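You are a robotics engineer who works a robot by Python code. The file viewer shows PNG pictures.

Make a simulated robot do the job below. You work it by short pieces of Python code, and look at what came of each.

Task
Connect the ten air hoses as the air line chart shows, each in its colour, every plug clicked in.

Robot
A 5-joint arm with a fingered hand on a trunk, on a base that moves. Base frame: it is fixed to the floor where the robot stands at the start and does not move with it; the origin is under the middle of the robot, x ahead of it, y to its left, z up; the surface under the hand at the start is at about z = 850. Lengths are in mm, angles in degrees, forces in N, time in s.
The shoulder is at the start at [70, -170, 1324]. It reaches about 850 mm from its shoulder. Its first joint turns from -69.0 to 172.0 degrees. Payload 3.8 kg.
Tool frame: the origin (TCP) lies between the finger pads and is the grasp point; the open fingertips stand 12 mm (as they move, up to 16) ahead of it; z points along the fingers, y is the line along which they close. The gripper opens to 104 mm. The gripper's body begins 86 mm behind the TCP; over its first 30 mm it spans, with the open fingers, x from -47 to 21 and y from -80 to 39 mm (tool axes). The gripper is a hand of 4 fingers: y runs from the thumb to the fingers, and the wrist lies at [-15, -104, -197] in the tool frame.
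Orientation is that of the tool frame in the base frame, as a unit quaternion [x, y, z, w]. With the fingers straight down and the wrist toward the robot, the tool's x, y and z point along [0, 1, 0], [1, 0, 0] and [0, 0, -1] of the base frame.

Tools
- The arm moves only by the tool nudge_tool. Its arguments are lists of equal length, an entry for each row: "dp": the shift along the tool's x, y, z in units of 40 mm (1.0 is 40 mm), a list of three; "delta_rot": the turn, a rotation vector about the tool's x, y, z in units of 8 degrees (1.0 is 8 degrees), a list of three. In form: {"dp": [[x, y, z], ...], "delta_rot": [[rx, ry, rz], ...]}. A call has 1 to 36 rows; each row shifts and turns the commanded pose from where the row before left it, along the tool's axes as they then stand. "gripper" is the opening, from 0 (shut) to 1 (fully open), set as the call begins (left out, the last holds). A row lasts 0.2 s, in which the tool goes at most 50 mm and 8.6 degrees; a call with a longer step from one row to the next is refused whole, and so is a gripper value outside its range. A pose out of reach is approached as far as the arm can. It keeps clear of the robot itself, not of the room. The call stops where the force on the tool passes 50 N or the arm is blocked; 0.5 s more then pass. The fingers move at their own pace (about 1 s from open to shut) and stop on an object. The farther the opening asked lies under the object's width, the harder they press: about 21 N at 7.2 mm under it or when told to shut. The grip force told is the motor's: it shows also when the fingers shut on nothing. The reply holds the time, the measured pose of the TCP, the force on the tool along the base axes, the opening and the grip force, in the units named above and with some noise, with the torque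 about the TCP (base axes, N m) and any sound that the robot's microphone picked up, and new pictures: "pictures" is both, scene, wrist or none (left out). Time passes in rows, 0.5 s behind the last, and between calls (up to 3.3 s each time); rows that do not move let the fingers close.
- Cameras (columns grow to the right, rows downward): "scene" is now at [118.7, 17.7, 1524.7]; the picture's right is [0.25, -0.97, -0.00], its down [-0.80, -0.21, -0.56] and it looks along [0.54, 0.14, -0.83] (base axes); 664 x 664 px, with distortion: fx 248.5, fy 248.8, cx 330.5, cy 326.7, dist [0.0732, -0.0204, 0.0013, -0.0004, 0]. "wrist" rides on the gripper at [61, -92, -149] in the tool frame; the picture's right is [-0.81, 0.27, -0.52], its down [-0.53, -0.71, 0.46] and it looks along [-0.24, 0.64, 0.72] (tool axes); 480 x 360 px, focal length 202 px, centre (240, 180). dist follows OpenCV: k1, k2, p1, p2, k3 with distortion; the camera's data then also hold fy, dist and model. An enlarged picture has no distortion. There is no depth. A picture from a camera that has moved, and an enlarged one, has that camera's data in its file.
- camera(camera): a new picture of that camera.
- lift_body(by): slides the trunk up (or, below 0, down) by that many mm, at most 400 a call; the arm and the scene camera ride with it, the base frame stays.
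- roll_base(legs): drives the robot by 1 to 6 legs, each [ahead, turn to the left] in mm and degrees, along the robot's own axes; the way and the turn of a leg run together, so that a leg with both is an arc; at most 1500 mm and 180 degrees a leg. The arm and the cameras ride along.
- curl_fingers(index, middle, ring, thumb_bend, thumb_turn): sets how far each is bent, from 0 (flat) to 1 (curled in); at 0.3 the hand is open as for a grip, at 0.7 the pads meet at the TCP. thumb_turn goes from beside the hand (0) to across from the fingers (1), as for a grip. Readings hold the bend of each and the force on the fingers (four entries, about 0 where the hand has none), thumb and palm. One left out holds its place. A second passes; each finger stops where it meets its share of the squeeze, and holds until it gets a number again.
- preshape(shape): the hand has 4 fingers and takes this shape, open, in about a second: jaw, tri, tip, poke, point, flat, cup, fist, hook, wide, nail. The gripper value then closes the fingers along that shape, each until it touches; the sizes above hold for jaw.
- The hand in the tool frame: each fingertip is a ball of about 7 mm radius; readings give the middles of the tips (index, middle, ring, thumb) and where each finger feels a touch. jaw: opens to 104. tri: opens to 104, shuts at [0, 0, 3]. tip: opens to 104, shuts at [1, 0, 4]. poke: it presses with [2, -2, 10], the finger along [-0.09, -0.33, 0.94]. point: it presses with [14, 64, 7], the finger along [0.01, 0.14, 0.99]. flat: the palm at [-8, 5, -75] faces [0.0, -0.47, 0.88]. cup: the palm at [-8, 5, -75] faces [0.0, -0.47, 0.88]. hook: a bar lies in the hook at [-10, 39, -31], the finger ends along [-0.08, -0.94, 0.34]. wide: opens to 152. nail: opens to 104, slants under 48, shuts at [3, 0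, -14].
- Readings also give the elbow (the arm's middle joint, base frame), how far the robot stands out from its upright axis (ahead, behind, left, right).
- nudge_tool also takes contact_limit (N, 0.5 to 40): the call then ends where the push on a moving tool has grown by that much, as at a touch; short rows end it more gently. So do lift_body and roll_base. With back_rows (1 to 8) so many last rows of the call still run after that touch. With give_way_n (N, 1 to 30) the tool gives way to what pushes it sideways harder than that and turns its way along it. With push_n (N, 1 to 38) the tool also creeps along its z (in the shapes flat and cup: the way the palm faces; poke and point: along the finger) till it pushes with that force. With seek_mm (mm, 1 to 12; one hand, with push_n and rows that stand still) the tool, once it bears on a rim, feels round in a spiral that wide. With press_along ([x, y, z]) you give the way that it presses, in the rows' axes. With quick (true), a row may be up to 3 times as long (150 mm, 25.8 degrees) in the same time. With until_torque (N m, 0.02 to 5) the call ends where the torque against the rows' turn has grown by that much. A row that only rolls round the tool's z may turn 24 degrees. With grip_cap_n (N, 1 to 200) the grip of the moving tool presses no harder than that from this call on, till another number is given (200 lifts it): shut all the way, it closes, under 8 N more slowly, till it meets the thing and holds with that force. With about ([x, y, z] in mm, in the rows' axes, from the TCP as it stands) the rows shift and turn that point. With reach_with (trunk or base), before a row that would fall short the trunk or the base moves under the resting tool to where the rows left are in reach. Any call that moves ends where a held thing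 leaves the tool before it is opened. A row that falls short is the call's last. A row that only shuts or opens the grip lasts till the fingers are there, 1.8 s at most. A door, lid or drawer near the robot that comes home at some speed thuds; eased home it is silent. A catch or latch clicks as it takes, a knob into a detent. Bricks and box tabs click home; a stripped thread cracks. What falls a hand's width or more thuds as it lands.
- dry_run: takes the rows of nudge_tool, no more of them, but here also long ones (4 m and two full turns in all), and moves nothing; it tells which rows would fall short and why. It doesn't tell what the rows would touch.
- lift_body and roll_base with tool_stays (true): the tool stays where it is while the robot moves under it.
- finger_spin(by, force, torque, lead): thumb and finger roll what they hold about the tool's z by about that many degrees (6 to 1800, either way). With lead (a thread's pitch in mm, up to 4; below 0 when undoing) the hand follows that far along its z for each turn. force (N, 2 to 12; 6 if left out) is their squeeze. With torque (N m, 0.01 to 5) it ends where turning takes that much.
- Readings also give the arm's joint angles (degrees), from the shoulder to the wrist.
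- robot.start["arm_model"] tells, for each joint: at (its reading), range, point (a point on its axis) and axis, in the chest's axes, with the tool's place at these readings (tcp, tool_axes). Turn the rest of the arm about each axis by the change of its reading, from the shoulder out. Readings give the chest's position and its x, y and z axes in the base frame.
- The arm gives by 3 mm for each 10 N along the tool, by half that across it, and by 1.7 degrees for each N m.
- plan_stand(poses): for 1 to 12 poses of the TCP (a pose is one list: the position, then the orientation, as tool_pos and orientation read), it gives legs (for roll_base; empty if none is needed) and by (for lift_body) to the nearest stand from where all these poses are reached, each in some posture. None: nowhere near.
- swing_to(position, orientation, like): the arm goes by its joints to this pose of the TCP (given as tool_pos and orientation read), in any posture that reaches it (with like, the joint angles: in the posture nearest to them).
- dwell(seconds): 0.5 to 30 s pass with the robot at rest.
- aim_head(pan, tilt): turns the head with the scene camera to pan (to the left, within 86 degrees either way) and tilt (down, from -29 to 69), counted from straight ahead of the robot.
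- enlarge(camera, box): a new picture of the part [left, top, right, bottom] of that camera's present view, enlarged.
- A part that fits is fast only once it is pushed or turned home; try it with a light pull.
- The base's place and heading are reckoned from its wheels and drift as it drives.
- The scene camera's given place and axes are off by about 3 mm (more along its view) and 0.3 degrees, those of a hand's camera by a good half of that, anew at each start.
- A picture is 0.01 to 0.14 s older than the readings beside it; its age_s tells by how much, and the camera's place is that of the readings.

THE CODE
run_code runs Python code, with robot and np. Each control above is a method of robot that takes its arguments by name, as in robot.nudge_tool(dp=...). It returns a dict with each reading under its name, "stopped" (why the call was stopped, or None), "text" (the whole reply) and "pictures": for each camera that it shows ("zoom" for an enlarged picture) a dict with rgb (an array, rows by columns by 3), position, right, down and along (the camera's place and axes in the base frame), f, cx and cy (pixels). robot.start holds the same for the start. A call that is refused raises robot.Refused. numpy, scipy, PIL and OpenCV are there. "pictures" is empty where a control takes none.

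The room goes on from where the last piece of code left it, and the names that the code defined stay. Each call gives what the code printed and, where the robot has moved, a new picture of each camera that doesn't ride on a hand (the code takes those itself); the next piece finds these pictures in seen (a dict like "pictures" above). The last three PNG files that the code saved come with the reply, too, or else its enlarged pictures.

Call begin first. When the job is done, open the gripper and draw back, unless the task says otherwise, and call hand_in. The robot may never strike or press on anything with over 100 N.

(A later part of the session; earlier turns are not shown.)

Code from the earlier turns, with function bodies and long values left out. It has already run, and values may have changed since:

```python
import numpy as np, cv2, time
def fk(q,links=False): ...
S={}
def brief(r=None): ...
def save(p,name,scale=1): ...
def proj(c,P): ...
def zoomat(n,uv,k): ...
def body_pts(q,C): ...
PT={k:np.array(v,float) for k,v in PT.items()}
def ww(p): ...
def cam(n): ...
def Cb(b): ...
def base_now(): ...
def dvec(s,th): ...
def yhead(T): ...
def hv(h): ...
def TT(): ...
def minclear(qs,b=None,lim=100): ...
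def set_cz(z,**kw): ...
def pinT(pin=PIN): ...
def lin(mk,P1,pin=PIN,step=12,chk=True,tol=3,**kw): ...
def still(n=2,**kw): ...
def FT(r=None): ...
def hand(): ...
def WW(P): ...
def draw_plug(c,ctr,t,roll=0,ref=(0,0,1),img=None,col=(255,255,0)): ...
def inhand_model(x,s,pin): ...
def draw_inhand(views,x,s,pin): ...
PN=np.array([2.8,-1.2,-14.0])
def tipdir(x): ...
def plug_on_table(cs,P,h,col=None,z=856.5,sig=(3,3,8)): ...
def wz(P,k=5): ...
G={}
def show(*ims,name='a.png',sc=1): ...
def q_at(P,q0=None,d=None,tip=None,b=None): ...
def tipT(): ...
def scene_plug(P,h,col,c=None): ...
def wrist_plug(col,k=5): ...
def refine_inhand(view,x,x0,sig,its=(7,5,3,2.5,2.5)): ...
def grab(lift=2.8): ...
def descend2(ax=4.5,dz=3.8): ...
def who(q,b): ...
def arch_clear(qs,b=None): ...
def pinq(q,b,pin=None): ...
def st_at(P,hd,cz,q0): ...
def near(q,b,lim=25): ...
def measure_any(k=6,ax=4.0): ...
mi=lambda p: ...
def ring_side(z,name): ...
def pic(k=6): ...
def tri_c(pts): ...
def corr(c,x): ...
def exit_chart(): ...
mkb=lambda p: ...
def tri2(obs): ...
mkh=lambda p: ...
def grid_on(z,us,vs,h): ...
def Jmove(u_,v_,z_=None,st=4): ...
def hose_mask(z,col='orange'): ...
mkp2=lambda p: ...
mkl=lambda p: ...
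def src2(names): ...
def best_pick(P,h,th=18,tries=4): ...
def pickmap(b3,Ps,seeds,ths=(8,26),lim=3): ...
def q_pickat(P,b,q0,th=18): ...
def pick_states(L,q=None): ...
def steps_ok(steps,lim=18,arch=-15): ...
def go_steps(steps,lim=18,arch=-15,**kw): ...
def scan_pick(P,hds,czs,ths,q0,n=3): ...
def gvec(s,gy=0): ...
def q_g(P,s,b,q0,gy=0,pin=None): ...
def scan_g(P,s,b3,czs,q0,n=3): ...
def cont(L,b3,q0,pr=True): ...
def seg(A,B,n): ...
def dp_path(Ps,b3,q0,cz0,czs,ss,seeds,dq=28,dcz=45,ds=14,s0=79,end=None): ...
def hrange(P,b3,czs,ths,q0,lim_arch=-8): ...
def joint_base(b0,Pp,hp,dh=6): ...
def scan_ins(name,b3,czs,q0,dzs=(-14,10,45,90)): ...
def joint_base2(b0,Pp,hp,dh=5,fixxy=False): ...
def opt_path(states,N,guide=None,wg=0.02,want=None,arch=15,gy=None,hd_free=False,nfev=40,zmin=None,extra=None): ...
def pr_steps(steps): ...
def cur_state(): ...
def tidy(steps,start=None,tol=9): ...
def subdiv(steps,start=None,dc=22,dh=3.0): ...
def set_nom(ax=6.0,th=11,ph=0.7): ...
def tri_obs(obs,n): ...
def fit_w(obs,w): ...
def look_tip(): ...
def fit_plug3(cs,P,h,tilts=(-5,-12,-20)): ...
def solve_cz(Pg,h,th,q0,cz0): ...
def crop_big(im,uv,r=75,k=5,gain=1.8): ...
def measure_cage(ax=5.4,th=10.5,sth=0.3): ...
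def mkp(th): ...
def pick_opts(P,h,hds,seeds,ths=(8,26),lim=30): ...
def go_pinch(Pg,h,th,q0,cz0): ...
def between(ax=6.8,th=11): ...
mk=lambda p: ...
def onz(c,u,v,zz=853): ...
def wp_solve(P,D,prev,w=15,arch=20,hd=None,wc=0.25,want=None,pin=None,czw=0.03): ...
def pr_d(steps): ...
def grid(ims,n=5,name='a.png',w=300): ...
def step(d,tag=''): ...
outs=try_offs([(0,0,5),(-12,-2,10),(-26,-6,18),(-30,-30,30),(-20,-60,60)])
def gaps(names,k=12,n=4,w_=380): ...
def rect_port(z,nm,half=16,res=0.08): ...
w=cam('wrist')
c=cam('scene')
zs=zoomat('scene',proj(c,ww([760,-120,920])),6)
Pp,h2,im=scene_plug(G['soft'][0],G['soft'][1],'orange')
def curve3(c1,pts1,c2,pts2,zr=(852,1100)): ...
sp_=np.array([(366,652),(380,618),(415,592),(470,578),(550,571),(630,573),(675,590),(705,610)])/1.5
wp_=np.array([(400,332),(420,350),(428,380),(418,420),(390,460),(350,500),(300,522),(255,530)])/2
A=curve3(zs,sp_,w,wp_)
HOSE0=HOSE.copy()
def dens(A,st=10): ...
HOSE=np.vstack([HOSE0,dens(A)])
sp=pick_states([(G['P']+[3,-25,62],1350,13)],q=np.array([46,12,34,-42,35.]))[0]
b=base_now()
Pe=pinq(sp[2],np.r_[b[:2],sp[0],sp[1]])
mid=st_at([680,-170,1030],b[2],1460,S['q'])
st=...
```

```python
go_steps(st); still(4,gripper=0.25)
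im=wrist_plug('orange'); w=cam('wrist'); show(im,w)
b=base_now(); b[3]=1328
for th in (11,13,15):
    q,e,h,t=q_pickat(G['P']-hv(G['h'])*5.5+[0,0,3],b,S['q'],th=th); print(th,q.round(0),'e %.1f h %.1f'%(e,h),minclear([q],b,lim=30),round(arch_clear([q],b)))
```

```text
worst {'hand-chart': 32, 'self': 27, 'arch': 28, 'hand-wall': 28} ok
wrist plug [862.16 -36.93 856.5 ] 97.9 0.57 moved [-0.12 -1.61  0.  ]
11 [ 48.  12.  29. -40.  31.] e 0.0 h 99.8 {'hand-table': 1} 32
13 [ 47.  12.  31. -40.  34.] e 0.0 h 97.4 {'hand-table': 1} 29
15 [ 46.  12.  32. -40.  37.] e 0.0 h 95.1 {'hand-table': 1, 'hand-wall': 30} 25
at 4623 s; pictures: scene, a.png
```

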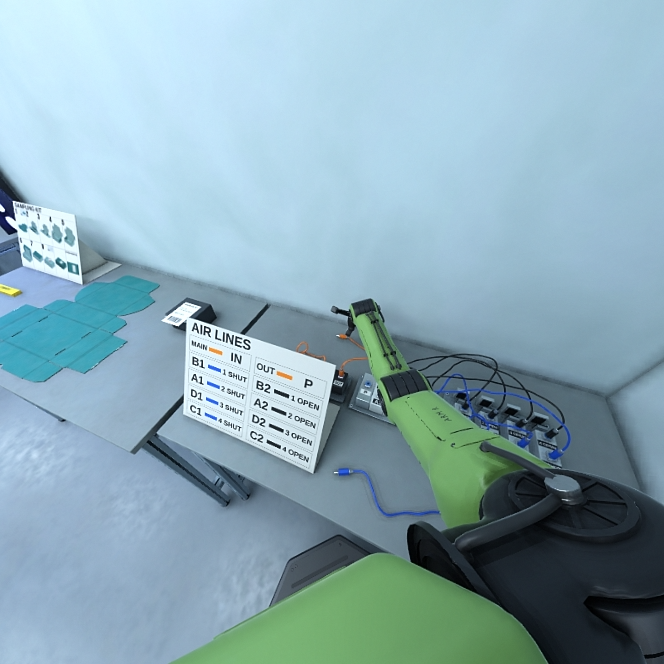

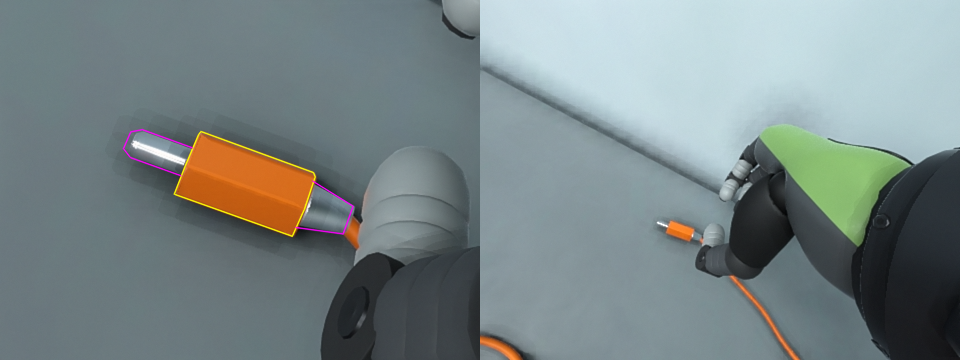

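```python
set_cz(1326,contact_limit=3); G['th']=13
descend2(ax=5.5,dz=5.0)
z=wz(pinT(PN+dvec(1,10)*10),5); Pp,h3,s=plug_on_table([z],G['P'],G['h'],'orange'); print(Pp,h3,s,'ax now',(Pp-pinT(PN))@hv(h3),'side',(Pp-pinT(PN))@hv(h3-90))
Pc=Pp-hv(h3)*5.5; G['Pg']=np.r_[Pc[:2],856.5]
lin(G['mk'],np.r_[Pc[:2],853],pin=PN,step=1.2,contact_limit=2.0,chk=False,tol=4); still(2); print(pinT(PN)-G['Pg'],FT(),S['r'].get('touch'))
im=grab(1.6); im2=measure_cage(5.5); show(draw_plug(z,Pp,hv(h3)),im,im2)
```

```text
at [0.4  0.36 4.58] [-0.28 -0.22 -0.19] theta 12.8 None
[863.23 -36.69 856.5 ] 97.99450427479736 0.5911727492357535 ax now 5.289377457125821 side 0.6545648602911173
[-1.68 -0.87  0.59] [0.19 0.05 0.64] [None, None, None, [-1.7, -22.1, -7.3]]
close at [-1.52  0.52  2.49] [-0.01 -0.09 -0.4 ]
w 8.2 ff 8.4 fF [7.2, 0.0, 0.0, 0.1, 6.9, 0.0] tips [3.1, 9.8, -13.9] [3.0, -13.8, -14.9]
w 7.0 ff 10.1 fF [8.9, 0.0, 0.1, 0.0, 8.3, 0.0] tips [5.7, 10.1, -13.2] [3.2, -13.2, -14.3]
inhand [ 6.52 -0.02  2.52 11.63 -2.24 -0.38] score 0.52 [0.51, 0.52, 0.24, 0.5] cage True
inhand [ 6.42 -0.01  2.86 10.53 -2.45 -3.24] 0.47
at 4638 s; pictures: scene, a.png
```

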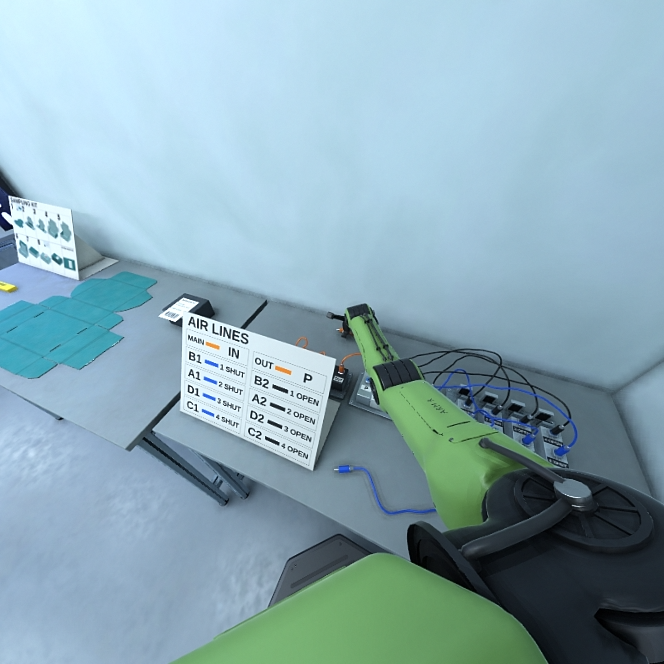

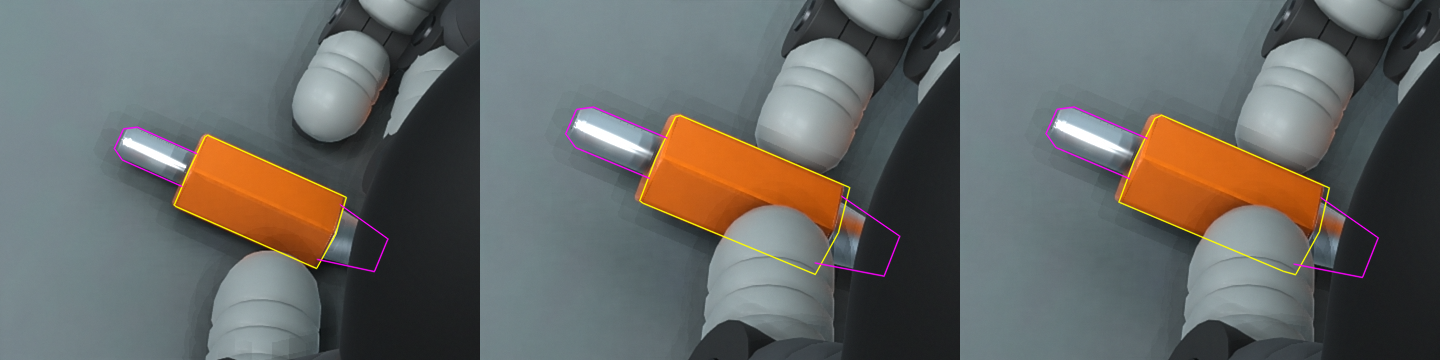

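```python
r=still(6,gripper=0.0,grip_cap_n=14); hand()
r=still(6,gripper=0.0,grip_cap_n=200); hand()
r=still(4); hand()
im=measure_any(ax=6.0); im2=measure_cage(6.0); show(im,im2); print(FT(),r.get('touch'))
```

```text
w 6.0 ff 13.4 fF [12.1, 0.0, 0.0, 0.1, 12.1, 0.0] tips [3.7, 9.0, -13.6] [3.2, -13.2, -14.3]
w 4.5 ff 21.0 fF [18.4, 0.0, 0.1, 0.0, 18.8, 0.0] tips [3.5, 9.1, -12.1] [3.2, -13.2, -14.3]
w 4.6 ff 20.9 fF [19.8, 0.0, 0.0, 0.1, 20.2, 0.0] tips [3.5, 9.1, -12.1] [3.2, -13.2, -14.3]
inhand [ 6.49 -0.07  3.27 12.15  0.05 -1.23] score 0.51 [0.51, 0.49, 0.3, 0.49] cage True
inhand [ 6.33 -0.1   3.25 10.53 -0.84 -1.22] 0.51
[ 0.1   0.06 -0.01] [[-0.2, 4.2, -7.8], None, None, [2.2, -8.7, -10.0]]
at 4642 s; pictures: scene, a.png
```

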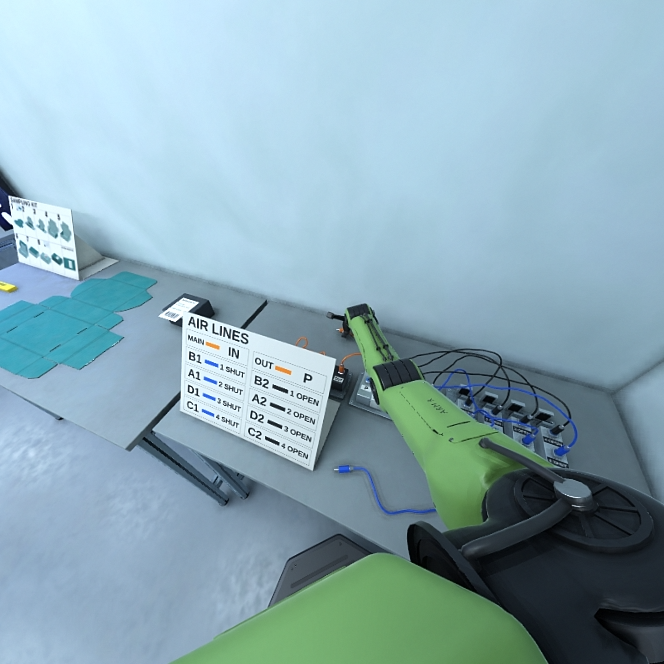

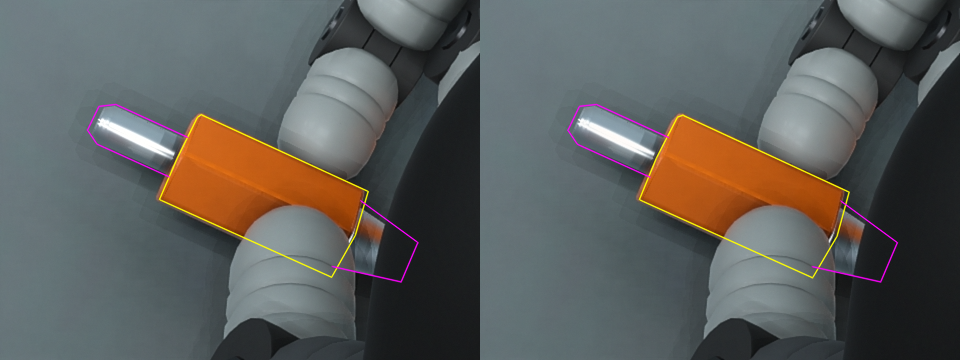

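```python
r=still(3,gripper=0.0,grip_cap_n=12); set_nom(6.3,10.5,0.3); HOSE=np.vstack([HOSE0,dens(A[:5])])
b=base_now()
s1=st_at(PT['P']+[12,0,62],b[2],1470,[-13,11,78,16,-74]); P1=pinq(s1[2],np.r_[b[:2],s1[0],s1[1]]); print(P1)
up=pick_states([([860,-60,980],1400,13)])[0]
st=tidy(opt_path([cur_state(),up,s1],16,guide=[pinT(PN),[860,-60,980],[820,-130,1040],[750,-175,1035],P1],wg=0.05,gy=0.03,arch=15))
pr_steps(st); print(steps_ok(st))
```

```text
[ 670.29 -187.89 1005.3 ]
43 1349 [ 46.  12.  37. -48.  23.] P [855. -50. 893.] g [-0.1  0.   1. ] yh 15 {'hand-table': 34, 'hand-wall': 40} 47
43 1369 [ 45.  12.  40. -51.  13.] P [853. -56. 918.] g [0. 0. 1.] yh 24 {} 61
43 1388 [ 44.  12.  43. -52.   2.] P [851. -61. 942.] g [0.1 0.  1. ] yh 33 {} 74
43 1409 [ 42.  12.  48. -53.  -9.] P [849. -66. 965.] g [0.2 0.  1. ] yh 42 {} 78
43 1429 [ 38.  12.  53. -52. -19.] P [848. -74. 984.] g [0.4 0.  0.9] yh 50 {} 79
43 1447 [ 33.  12.  59. -50. -28.] P [844. -87. 997.] g [0.5 0.  0.9] yh 58 {} 77
43 1463 [ 28.  13.  65. -46. -35.] P [ 838. -101. 1010.] g [0.6 0.  0.8] yh 64 {} 70
43 1473 [ 22.  14.  71. -42. -42.] P [ 832. -116. 1023.] g [0.7 0.  0.7] yh 70 {} 63
43 1473 [ 16.  16.  78. -38. -47.] P [ 823. -131. 1028.] g [0.8 0.  0.6] yh 75 {} 55
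43 1473 [ 10.  16.  83. -32. -51.] P [ 805. -142. 1028.] g [0.8 0.  0.6] yh 80 {} 46
43 1473 [  4.  17.  87. -26. -55.] P [ 785. -153. 1027.] g [0.9 0.  0.5] yh 84 {} 37
43 1473 [ -1.  18.  90. -21. -58.] P [ 764. -164. 1025.] g [0.9 0.  0.4] yh 87 {} 18
43 1473 [ -5.  17.  93. -15. -62.] P [ 740. -169. 1022.] g [0.9 0.  0.3] yh 91 {} 15
43 1473 [ -9.  16.  94. -10. -65.] P [ 715. -171. 1016.] g [1.  0.  0.3] yh 93 {} 12
43 1473 [-13.  14.  95.  -4. -69.] P [ 687. -172. 1011.] g [1.  0.  0.2] yh 95 {} 11
43 1470 [-17.  15.  94.   5. -69.] P [ 670. -188. 1005.] g [1.  0.  0.2] yh 98 {} 5
worst {'hand-table': 12, 'hand-wall': 35, 'arch': 5} ok
True
at 4643 s; pictures: scene
```

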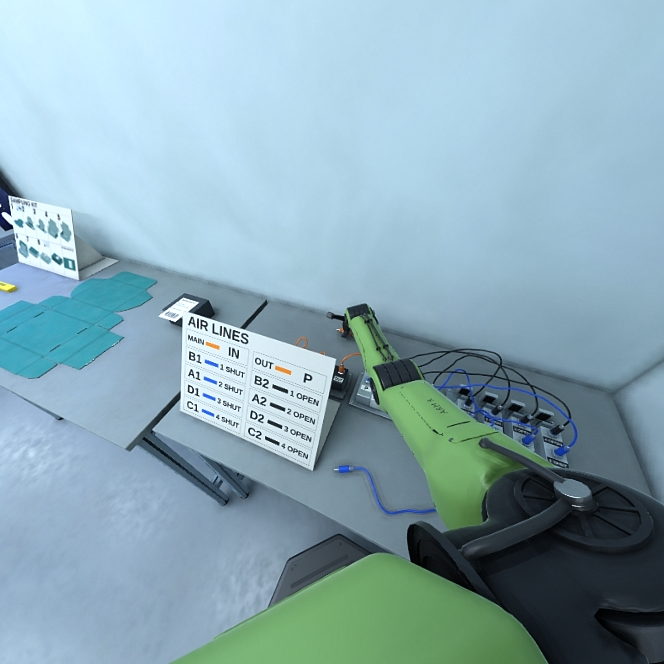

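```python
go_steps(st[:9],contact_limit=3.5); hand()
c=cam('scene'); z=zoomat('scene',proj(c,ww([780,-130,940])),5); save(z['rgb'],'a.png',1.3);  w=cam('wrist'); save(w['rgb'],'b.png',1.8); print(FT(),pinT(PN))
```

```text
worst {'hand-table': 12, 'hand-wall': 35, 'arch': 37} ok
w 5.3 ff 11.6 fF [12.9, 0.0, 0.0, 0.0, 12.6, 0.0] tips [3.7, 9.0, -13.2] [1.4, -14.1, -15.5]
[-0.78 -0.53  0.1 ] [ 821.71 -131.14 1026.53]
at 4660 s; pictures: scene, a.png, b.png
```

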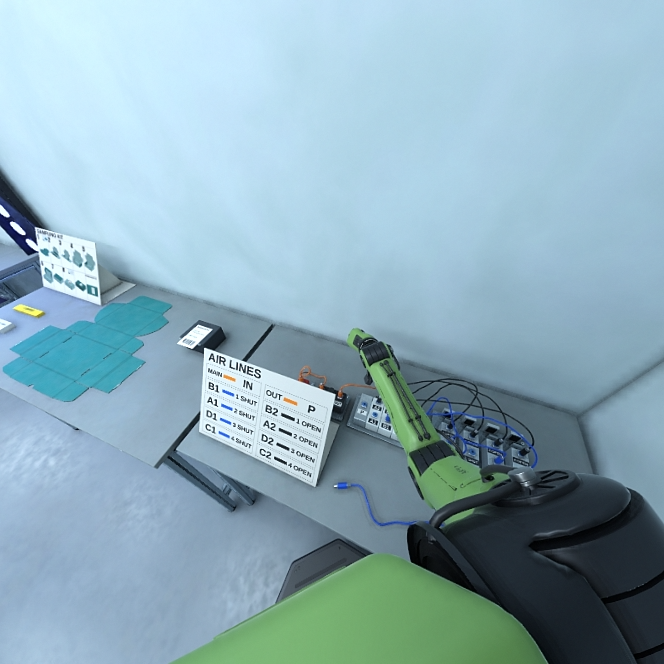

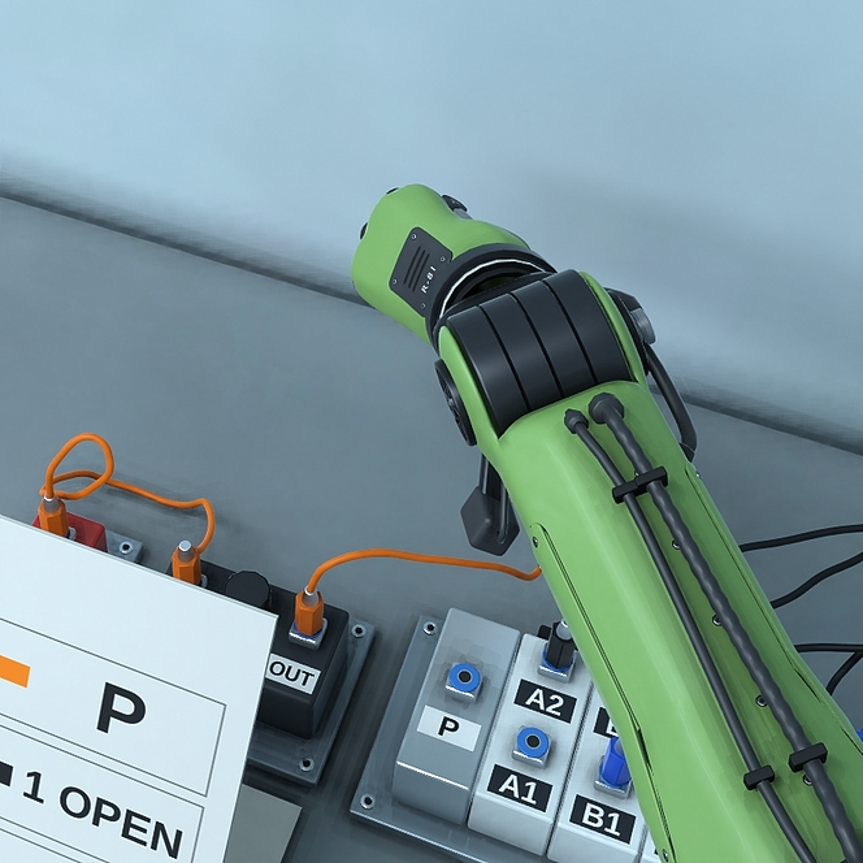

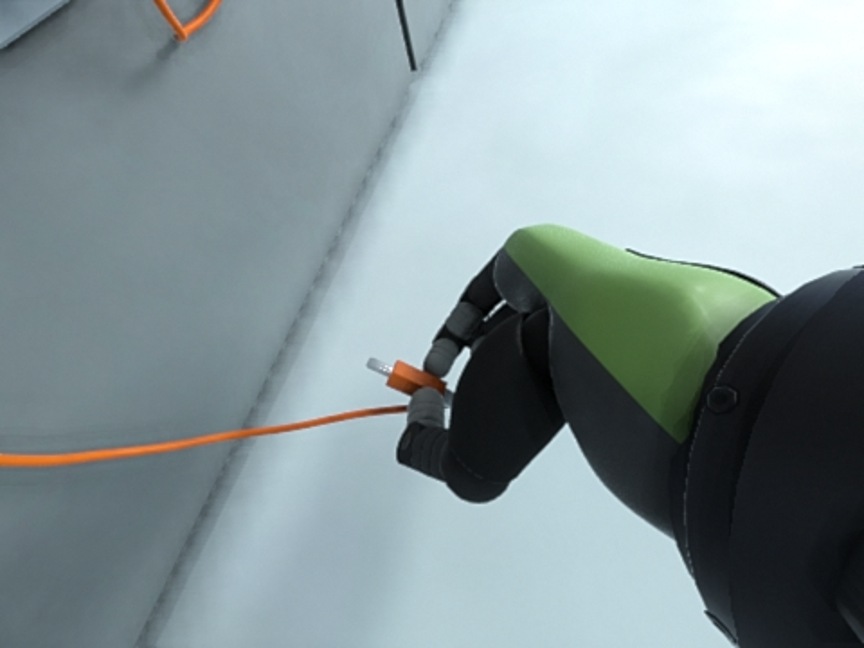

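```python
go_steps(st[9:14],contact_limit=3.5); hand()
c=cam('scene'); z=zoomat('scene',proj(c,ww([730,-160,940])),6); save(z['rgb'],'a.png',1.3);  w=cam('wrist'); save(w['rgb'],'b.png',1.8); print(FT(),pinT(PN))
```

```text
worst {'arch': 12} ok
w 4.7 ff 11.9 fF [12.4, 0.0, 0.1, 0.1, 12.5, 0.0] tips [7.9, 8.6, -13.6] [2.0, -14.3, -14.5]
[-0.34  0.48 -0.5 ] [ 712.62 -171.86 1015.97]
at 4667 s; pictures: scene, a.png, b.png
```

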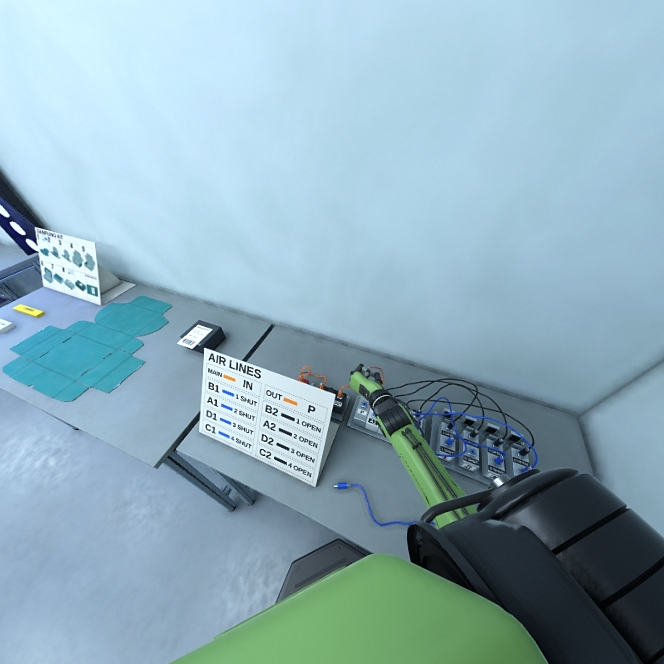

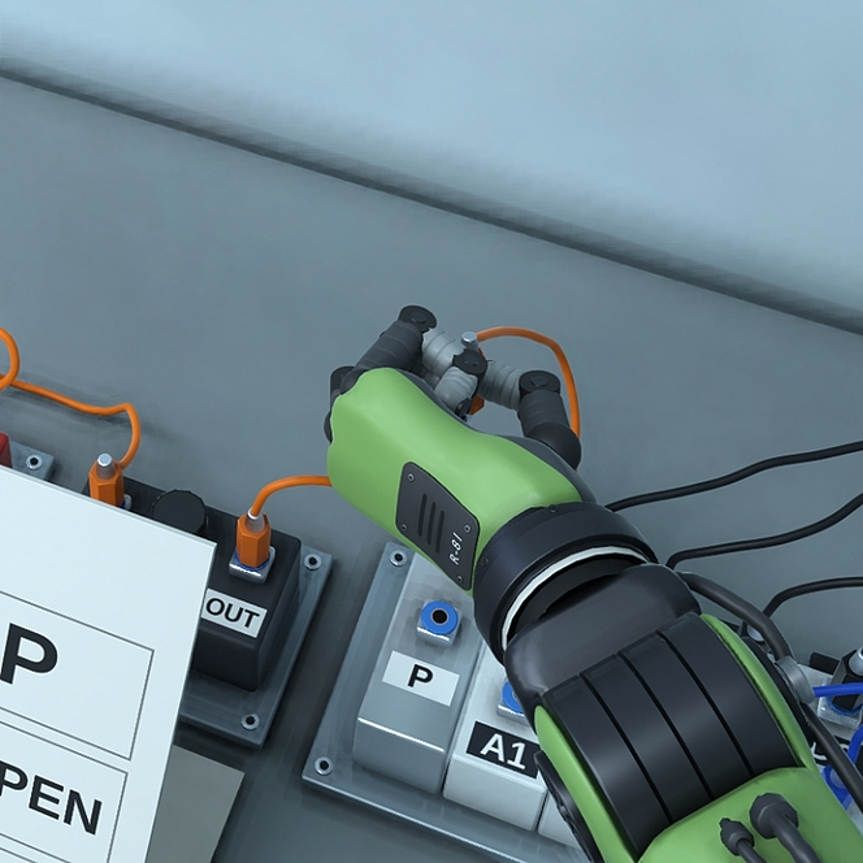

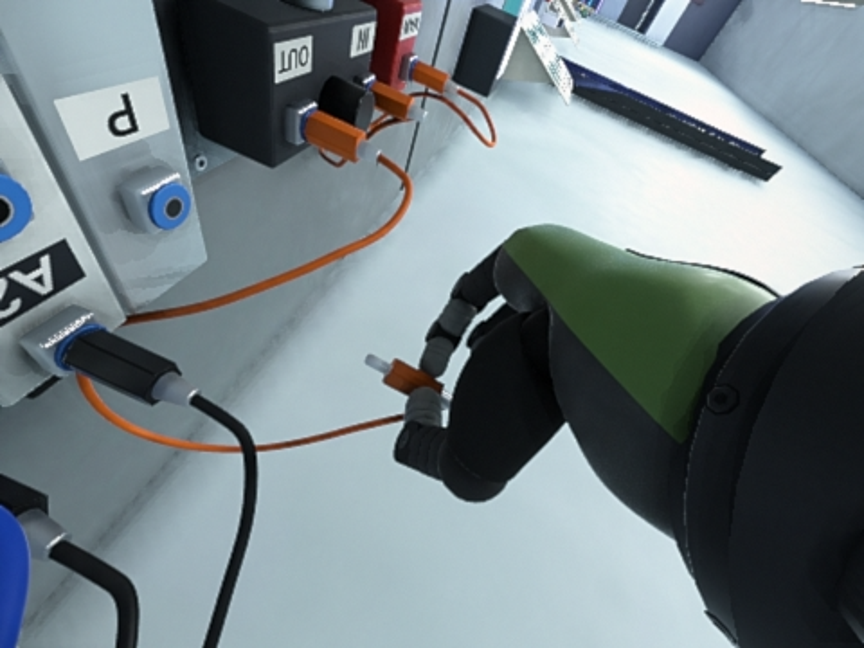

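```python
still(2); hand(); im=measure_any(ax=6.0); im2=measure_cage(6.0); save(np.hstack([im,im2]),'a.png',1.6); print(S['r'].get('touch'))
```

```text
w 4.5 ff 11.9 fF [12.1, 0.0, 0.0, 0.1, 12.4, 0.1] tips [4.4, 8.2, -13.5] [4.4, -14.6, -14.0]
inhand [ 7.4  -0.44  5.32 11.37  8.39  5.41] score 0.56 [0.55, 0.31, 0.16, 0.56] cage True
inhand [ 7.43 -0.54  5.15 10.54  9.97  5.23] 0.57
[[4.4, 3.1, -7.5], None, None, [2.0, -8.7, -8.1]]
at 4668 s; pictures: scene, a.png
```

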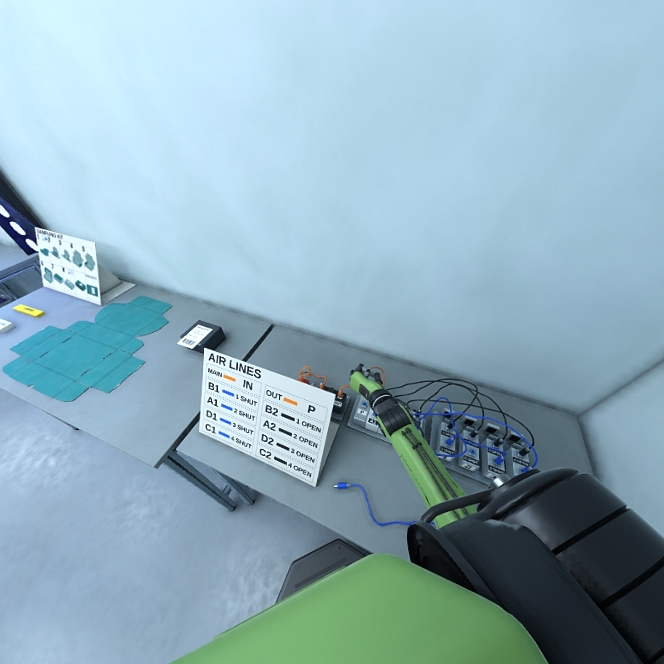

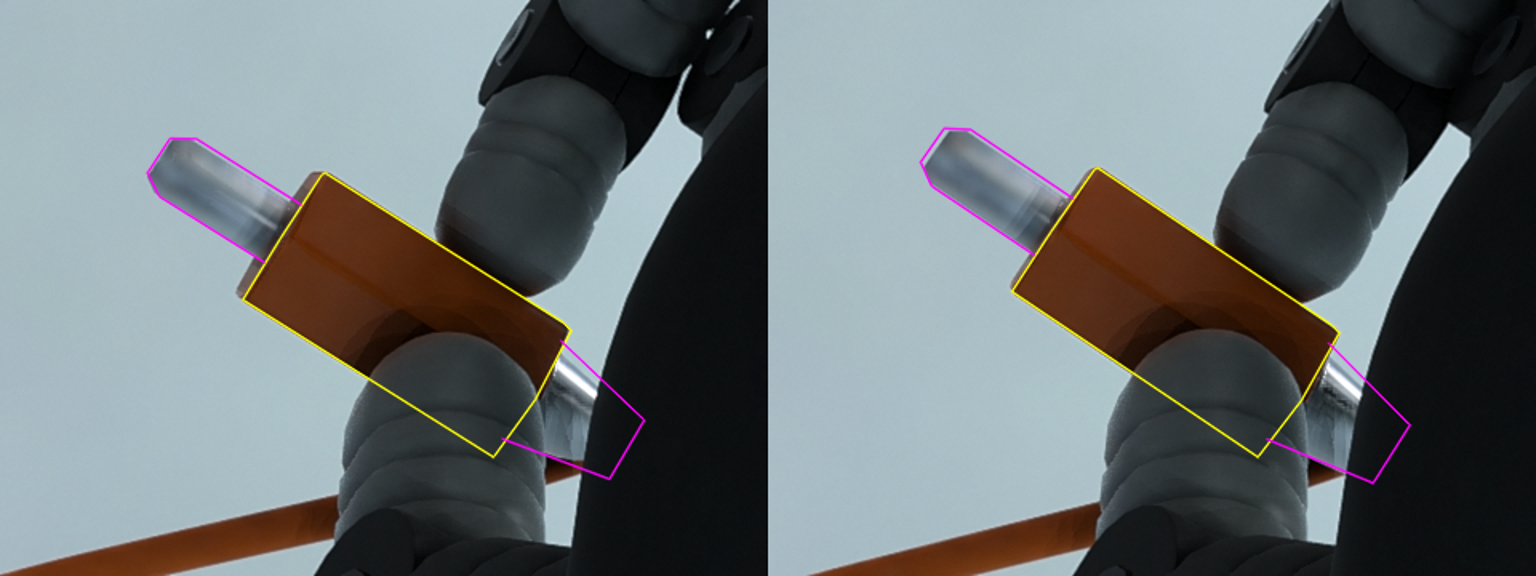

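```python
r=still(5,gripper=0.0,grip_cap_n=200); hand(); ims=[]
for i in range(4):
    r=still(2); hand(); ims.append(wz(pinT(PN+dvec(1,10)*10+[0,0,3]),6))
grid(ims,n=2,w=640)
```

```text
w 4.4 ff 21.1 fF [20.5, 0.0, 0.0, 0.0, 20.8, 0.1] tips [3.8, 7.9, -12.7] [5.0, -13.7, -14.8]
w 4.4 ff 20.9 fF [20.5, 0.0, 0.0, 0.0, 20.8, 0.0] tips [3.8, 7.9, -12.7] [5.0, -13.7, -14.8]
w 4.4 ff 21.0 fF [20.6, 0.0, 0.0, 0.0, 21.1, 0.0] tips [3.8, 7.9, -12.7] [5.0, -13.7, -14.8]
w 4.4 ff 20.7 fF [20.7, 0.1, 0.0, 0.0, 21.1, 0.0] tips [3.8, 7.9, -12.7] [5.0, -13.7, -14.8]
w 4.4 ff 21.1 fF [20.8, 0.0, 0.1, 0.0, 21.3, 0.1] tips [3.8, 7.9, -12.7] [5.0, -13.7, -14.8]
at 4671 s; pictures: scene, a.png
```

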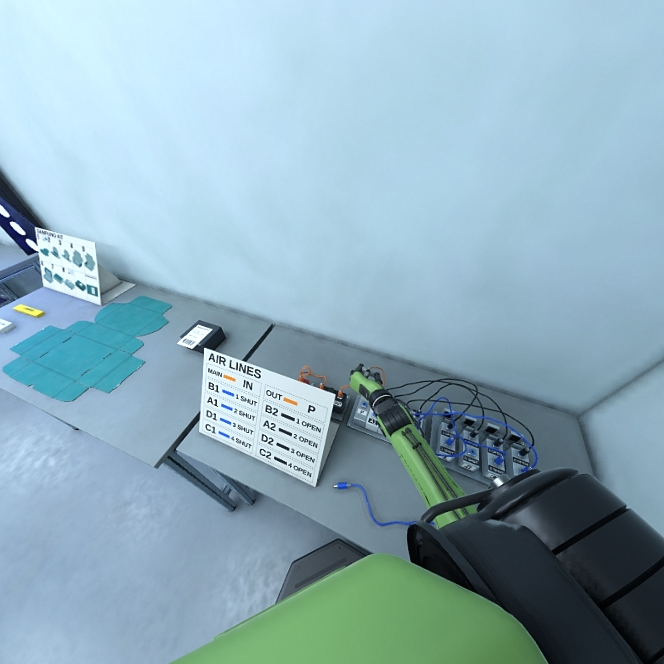

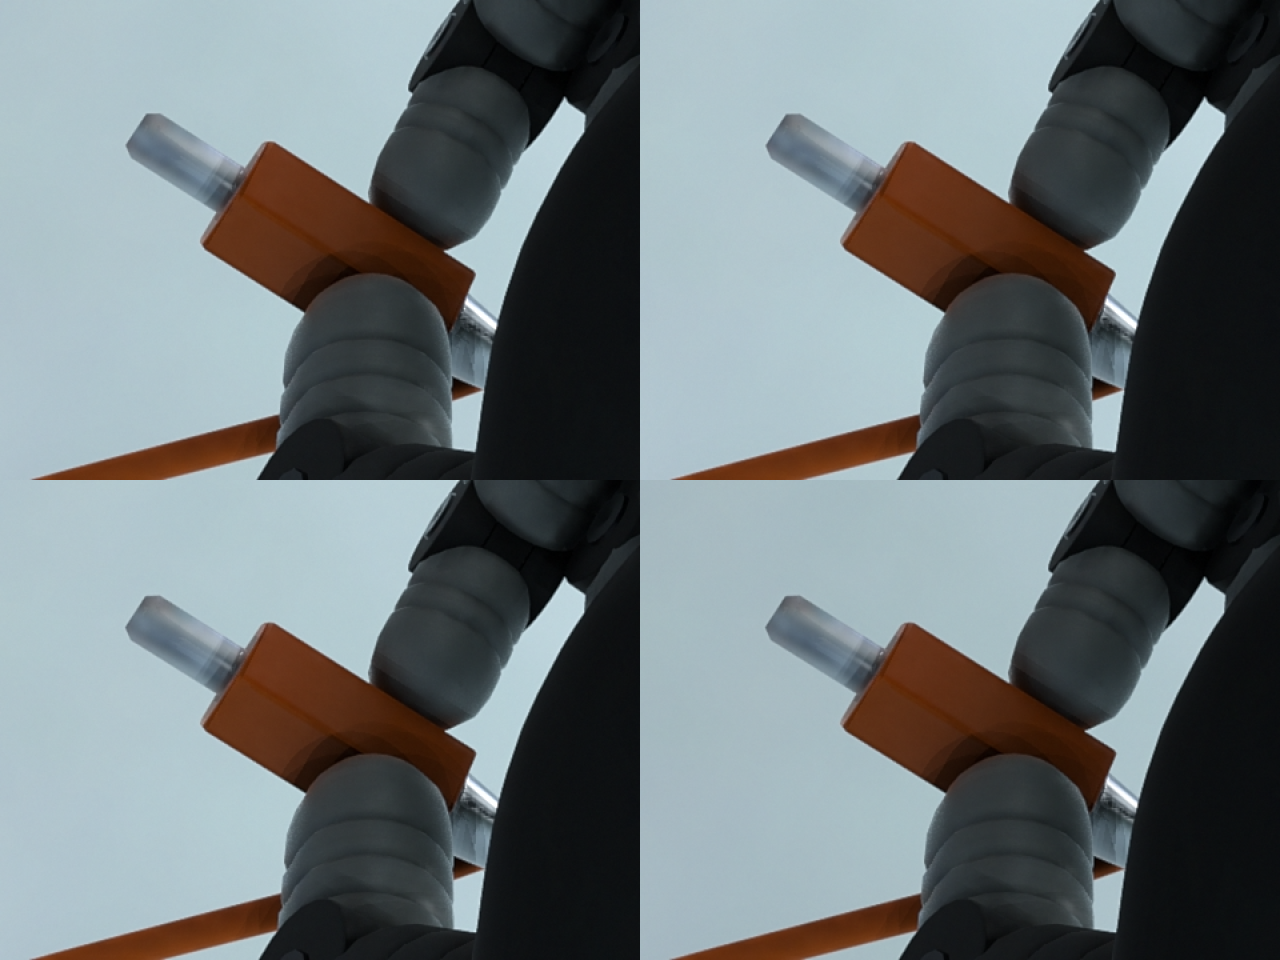

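```python
def multi_fit(ths,ax,n0=4.6,phs=(-2,3,8),sc=1.5):
    outs=[]; fits=[]
    z=wz(pinT(PN+dvec(1,10)*10+[0,0,3]),6); v=(z,TT()); G['v']=v
    for th in ths:
        best=None
        for ph in phs:
            x0=np.array([ax,-.3,n0,th,ph,0]); o=refine_inhand(v,x0,x0,(1.5,.25,0.8,0.3,5,6.0),its=(7,5,3,2.5))
            if best is None or o[1]>best[1]: best=o
        print(best[0],round(best[1],3)); outs.append(draw_inhand([v],best[0],1,PN)[0]); fits.append(best[0])
    save(np.vstack([np.hstack(outs[:2]),np.hstack(outs[2:4])]),'a.png',sc)
    c=cam('scene'); zs=zoomat('scene',proj(c,ww(pinT(PN)+[0,0,0])),20); im=zs['rgb'].copy(); T=TT()
    for x,col in zip(fits,((255,0,0),(255,255,0),(0,255,0),(0,255,255))):
        cc,d,ref=inhand_model(x,1,PN); p=proj(zs,WW([T[:3]@np.r_[cc+k*d,1] for k in (-22.3,-13,13,26)])); print(p.round(0).tolist())
        for a in p: cv2.circle(im,tuple(int(b) for b in a),2,col,-1)
    save(im,'b.png',1.3); return fits
fits=multi_fit((-3,1,5,9),7.0); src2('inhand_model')
```

```text
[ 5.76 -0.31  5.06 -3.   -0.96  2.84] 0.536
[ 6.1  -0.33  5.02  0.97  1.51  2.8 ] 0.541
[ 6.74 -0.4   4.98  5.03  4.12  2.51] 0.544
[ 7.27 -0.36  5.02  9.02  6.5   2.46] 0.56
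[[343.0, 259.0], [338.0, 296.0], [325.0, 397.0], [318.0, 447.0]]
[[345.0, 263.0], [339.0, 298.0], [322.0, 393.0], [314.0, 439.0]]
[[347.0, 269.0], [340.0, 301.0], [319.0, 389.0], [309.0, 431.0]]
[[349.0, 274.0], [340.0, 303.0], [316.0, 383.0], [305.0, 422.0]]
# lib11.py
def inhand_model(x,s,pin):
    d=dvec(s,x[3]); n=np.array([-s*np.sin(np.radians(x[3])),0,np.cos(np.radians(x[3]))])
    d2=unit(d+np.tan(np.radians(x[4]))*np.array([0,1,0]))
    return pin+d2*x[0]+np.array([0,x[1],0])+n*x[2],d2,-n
at 4671 s; pictures: a.png, b.png
```

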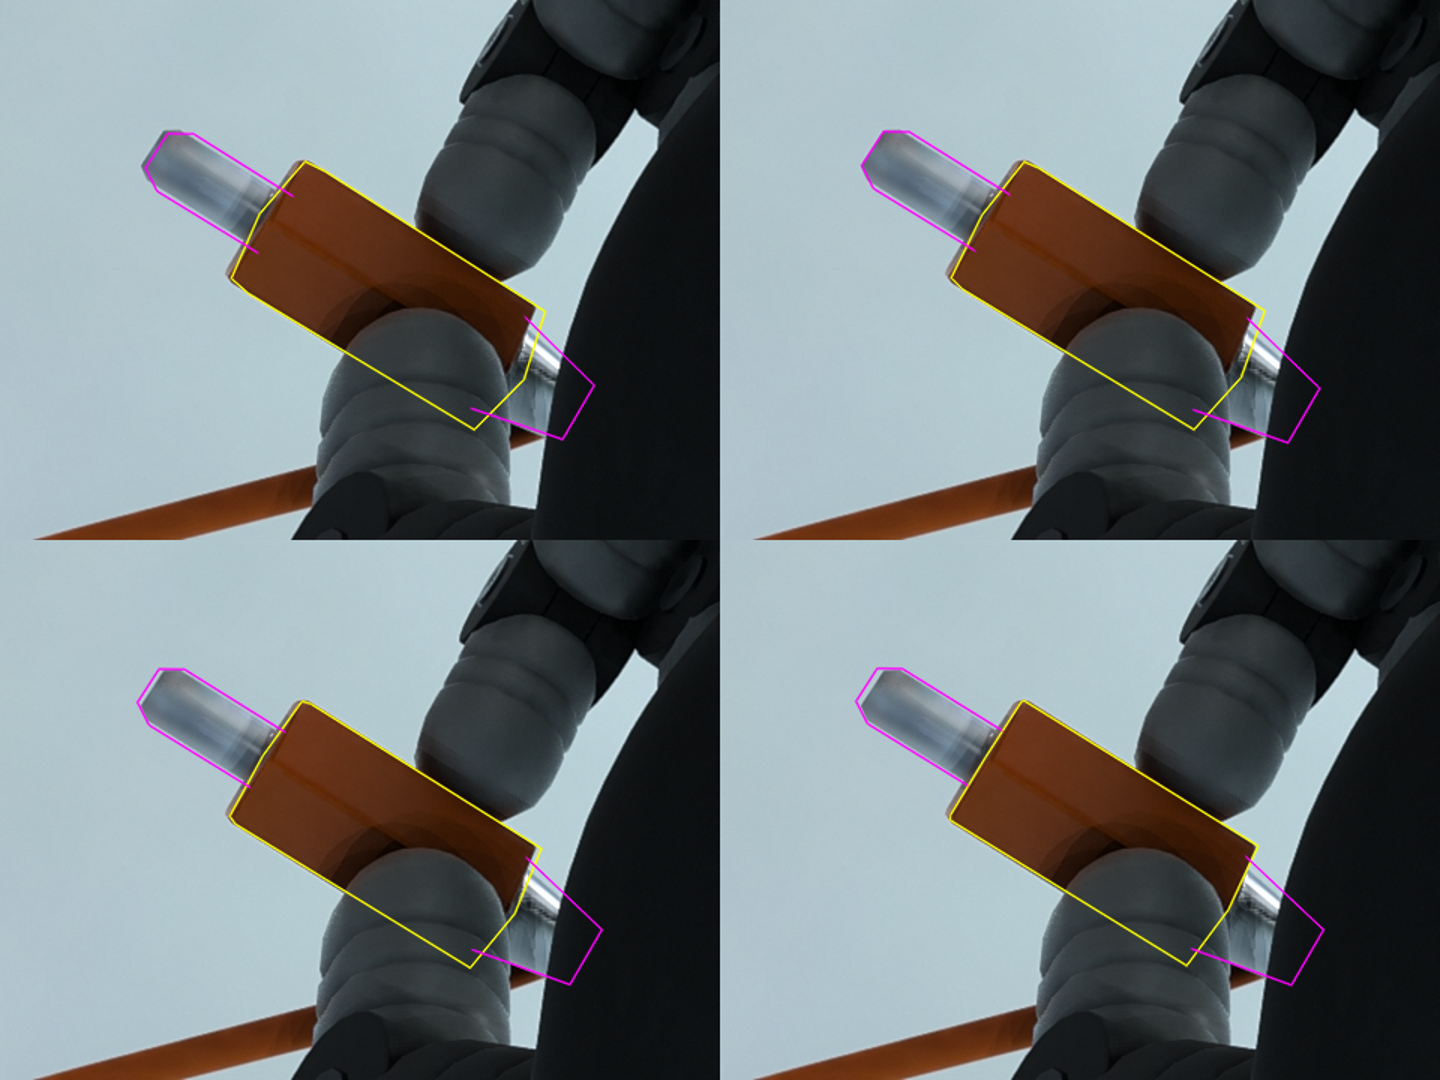

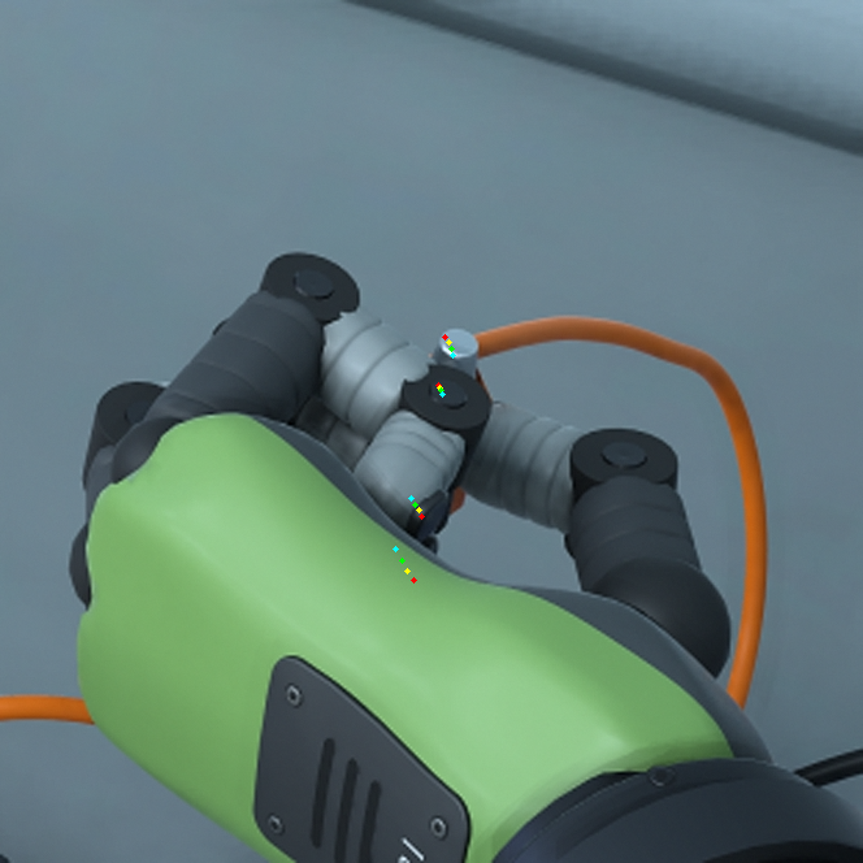

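```python
z=G['v'][0]
acc=np.mean([wz(pinT(PN+dvec(1,10)*10+[0,0,3]),6)['rgb'].astype(np.float32) for i in range(4)],0)
x0,y0,k=80,70,5
big=cv2.resize((255*(acc[y0:y0+200,x0:x0+300]/255)**0.6).astype(np.uint8),None,fx=k,fy=k,interpolation=cv2.INTER_CUBIC)
save(big,'a.png',1); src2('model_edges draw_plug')
```

```text
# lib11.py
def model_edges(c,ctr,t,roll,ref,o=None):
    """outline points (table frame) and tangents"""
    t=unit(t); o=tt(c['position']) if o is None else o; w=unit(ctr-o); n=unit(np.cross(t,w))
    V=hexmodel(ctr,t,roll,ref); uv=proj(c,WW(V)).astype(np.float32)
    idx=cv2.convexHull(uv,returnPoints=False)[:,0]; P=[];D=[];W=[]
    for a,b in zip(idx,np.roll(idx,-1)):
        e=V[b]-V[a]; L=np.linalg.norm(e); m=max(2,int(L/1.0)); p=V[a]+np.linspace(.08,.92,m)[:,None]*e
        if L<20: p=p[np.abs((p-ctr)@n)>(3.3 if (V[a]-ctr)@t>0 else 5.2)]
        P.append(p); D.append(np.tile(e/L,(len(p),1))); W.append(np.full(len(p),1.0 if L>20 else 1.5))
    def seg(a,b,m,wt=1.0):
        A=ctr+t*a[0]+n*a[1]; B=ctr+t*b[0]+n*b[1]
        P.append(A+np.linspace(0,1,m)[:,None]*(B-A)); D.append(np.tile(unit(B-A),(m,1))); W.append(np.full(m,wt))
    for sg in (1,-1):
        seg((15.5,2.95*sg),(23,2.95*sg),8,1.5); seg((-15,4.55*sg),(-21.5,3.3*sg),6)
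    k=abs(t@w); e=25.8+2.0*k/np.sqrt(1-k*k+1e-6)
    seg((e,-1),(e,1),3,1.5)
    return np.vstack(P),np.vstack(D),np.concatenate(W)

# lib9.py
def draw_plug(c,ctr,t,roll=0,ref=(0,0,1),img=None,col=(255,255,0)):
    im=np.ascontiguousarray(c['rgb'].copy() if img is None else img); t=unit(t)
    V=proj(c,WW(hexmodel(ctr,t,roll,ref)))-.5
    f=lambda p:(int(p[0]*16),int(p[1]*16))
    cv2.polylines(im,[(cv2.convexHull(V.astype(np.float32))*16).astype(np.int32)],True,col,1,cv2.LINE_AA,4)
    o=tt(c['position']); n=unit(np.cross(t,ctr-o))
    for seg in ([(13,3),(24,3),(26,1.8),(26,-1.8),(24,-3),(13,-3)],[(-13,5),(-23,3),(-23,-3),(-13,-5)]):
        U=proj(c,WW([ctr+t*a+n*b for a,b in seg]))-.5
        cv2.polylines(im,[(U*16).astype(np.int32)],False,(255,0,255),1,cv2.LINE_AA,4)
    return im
at 4671 s; pictures: a.png
```

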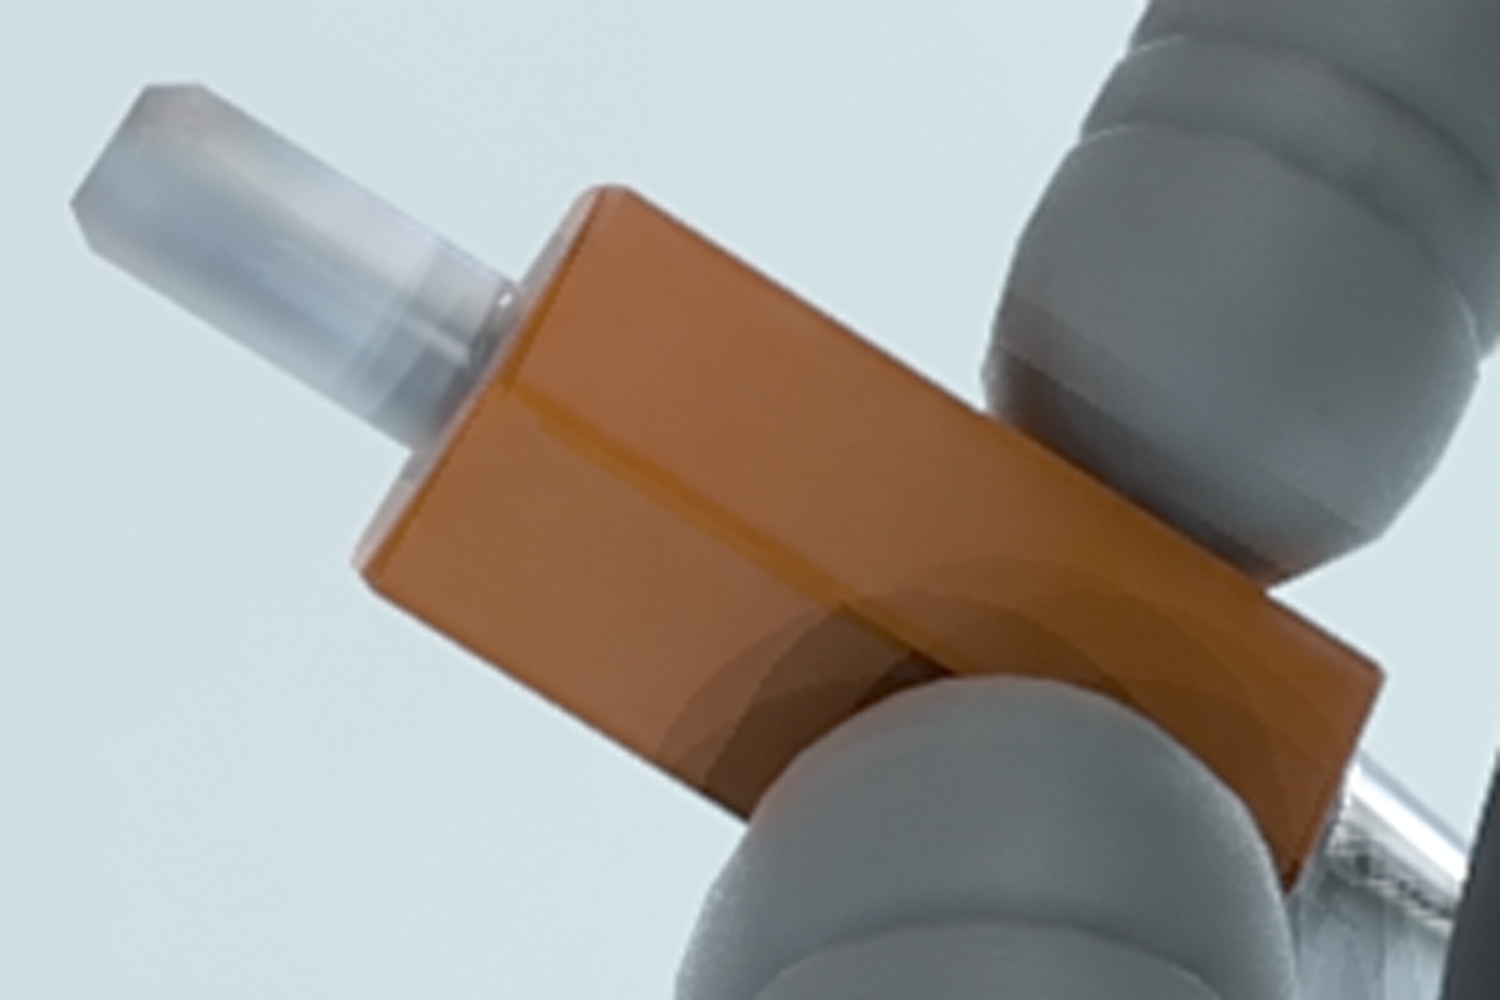

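```python
x0=np.array([7.0,-.38,5.0,7,5.3,2.5]); x,s=refine_inhand(G['v'],x0,x0,(0.3,.15,0.3,0.2,2,2.0),its=(3,2.5)); print(x,s)
G['x']=G['xf']=x; G['tip'],G['d']=tipdir(x); G['dfix']=G['d']; G['port']='P'; HOSE=HOSE0.copy()
b=base_now(); q=S['q']
for o in ((25,12,62),(10,5,45),(0,0,25),(0,0,7),(0,0,-4),(0,0,-13)):
    q,e=q_at(PT['P']+np.array(o,float),q); print(o,q.round(0),round(e,1),'yh %.0f'%yhead(Cb(b)@fk(q)),minclear([q],lim=35),round(arch_clear([q])),near(q,b,10)); who(q,b)
print(tipT())
```

```text
[ 7.04 -0.39  5.03  7.02  5.38  2.31] 0.5579904807209057
(25, 12, 62) [-14.  14.  91.   4. -77.] 0.0 yh 97 {} 6 []
     []
(10, 5, 45) [-15.  13.  89.   8. -78.] 0.0 yh 97 {} 8 []
     []
(0, 0, 25) [-16.  12.  85.  12. -79.] 0.0 yh 97 {'hand-blocks': 29} 17 []
     []
(0, 0, 7) [-14.  11.  80.  16. -80.] 0.0 yh 97 {'hand-blocks': 19} 18 []
     []
(0, 0, -4) [-13.  10.  76.  18. -80.] 0.0 yh 97 {'hand-blocks': 18} 18 []
     []
(0, 0, -13) [-12.  10.  74.  20. -80.] 0.0 yh 97 {'hand-table': 31, 'hand-blocks': 13} 18 []
     []
[ 712.53 -170.7   982.7 ]
at 4671 s; pictures: none, as the robot has not moved
```

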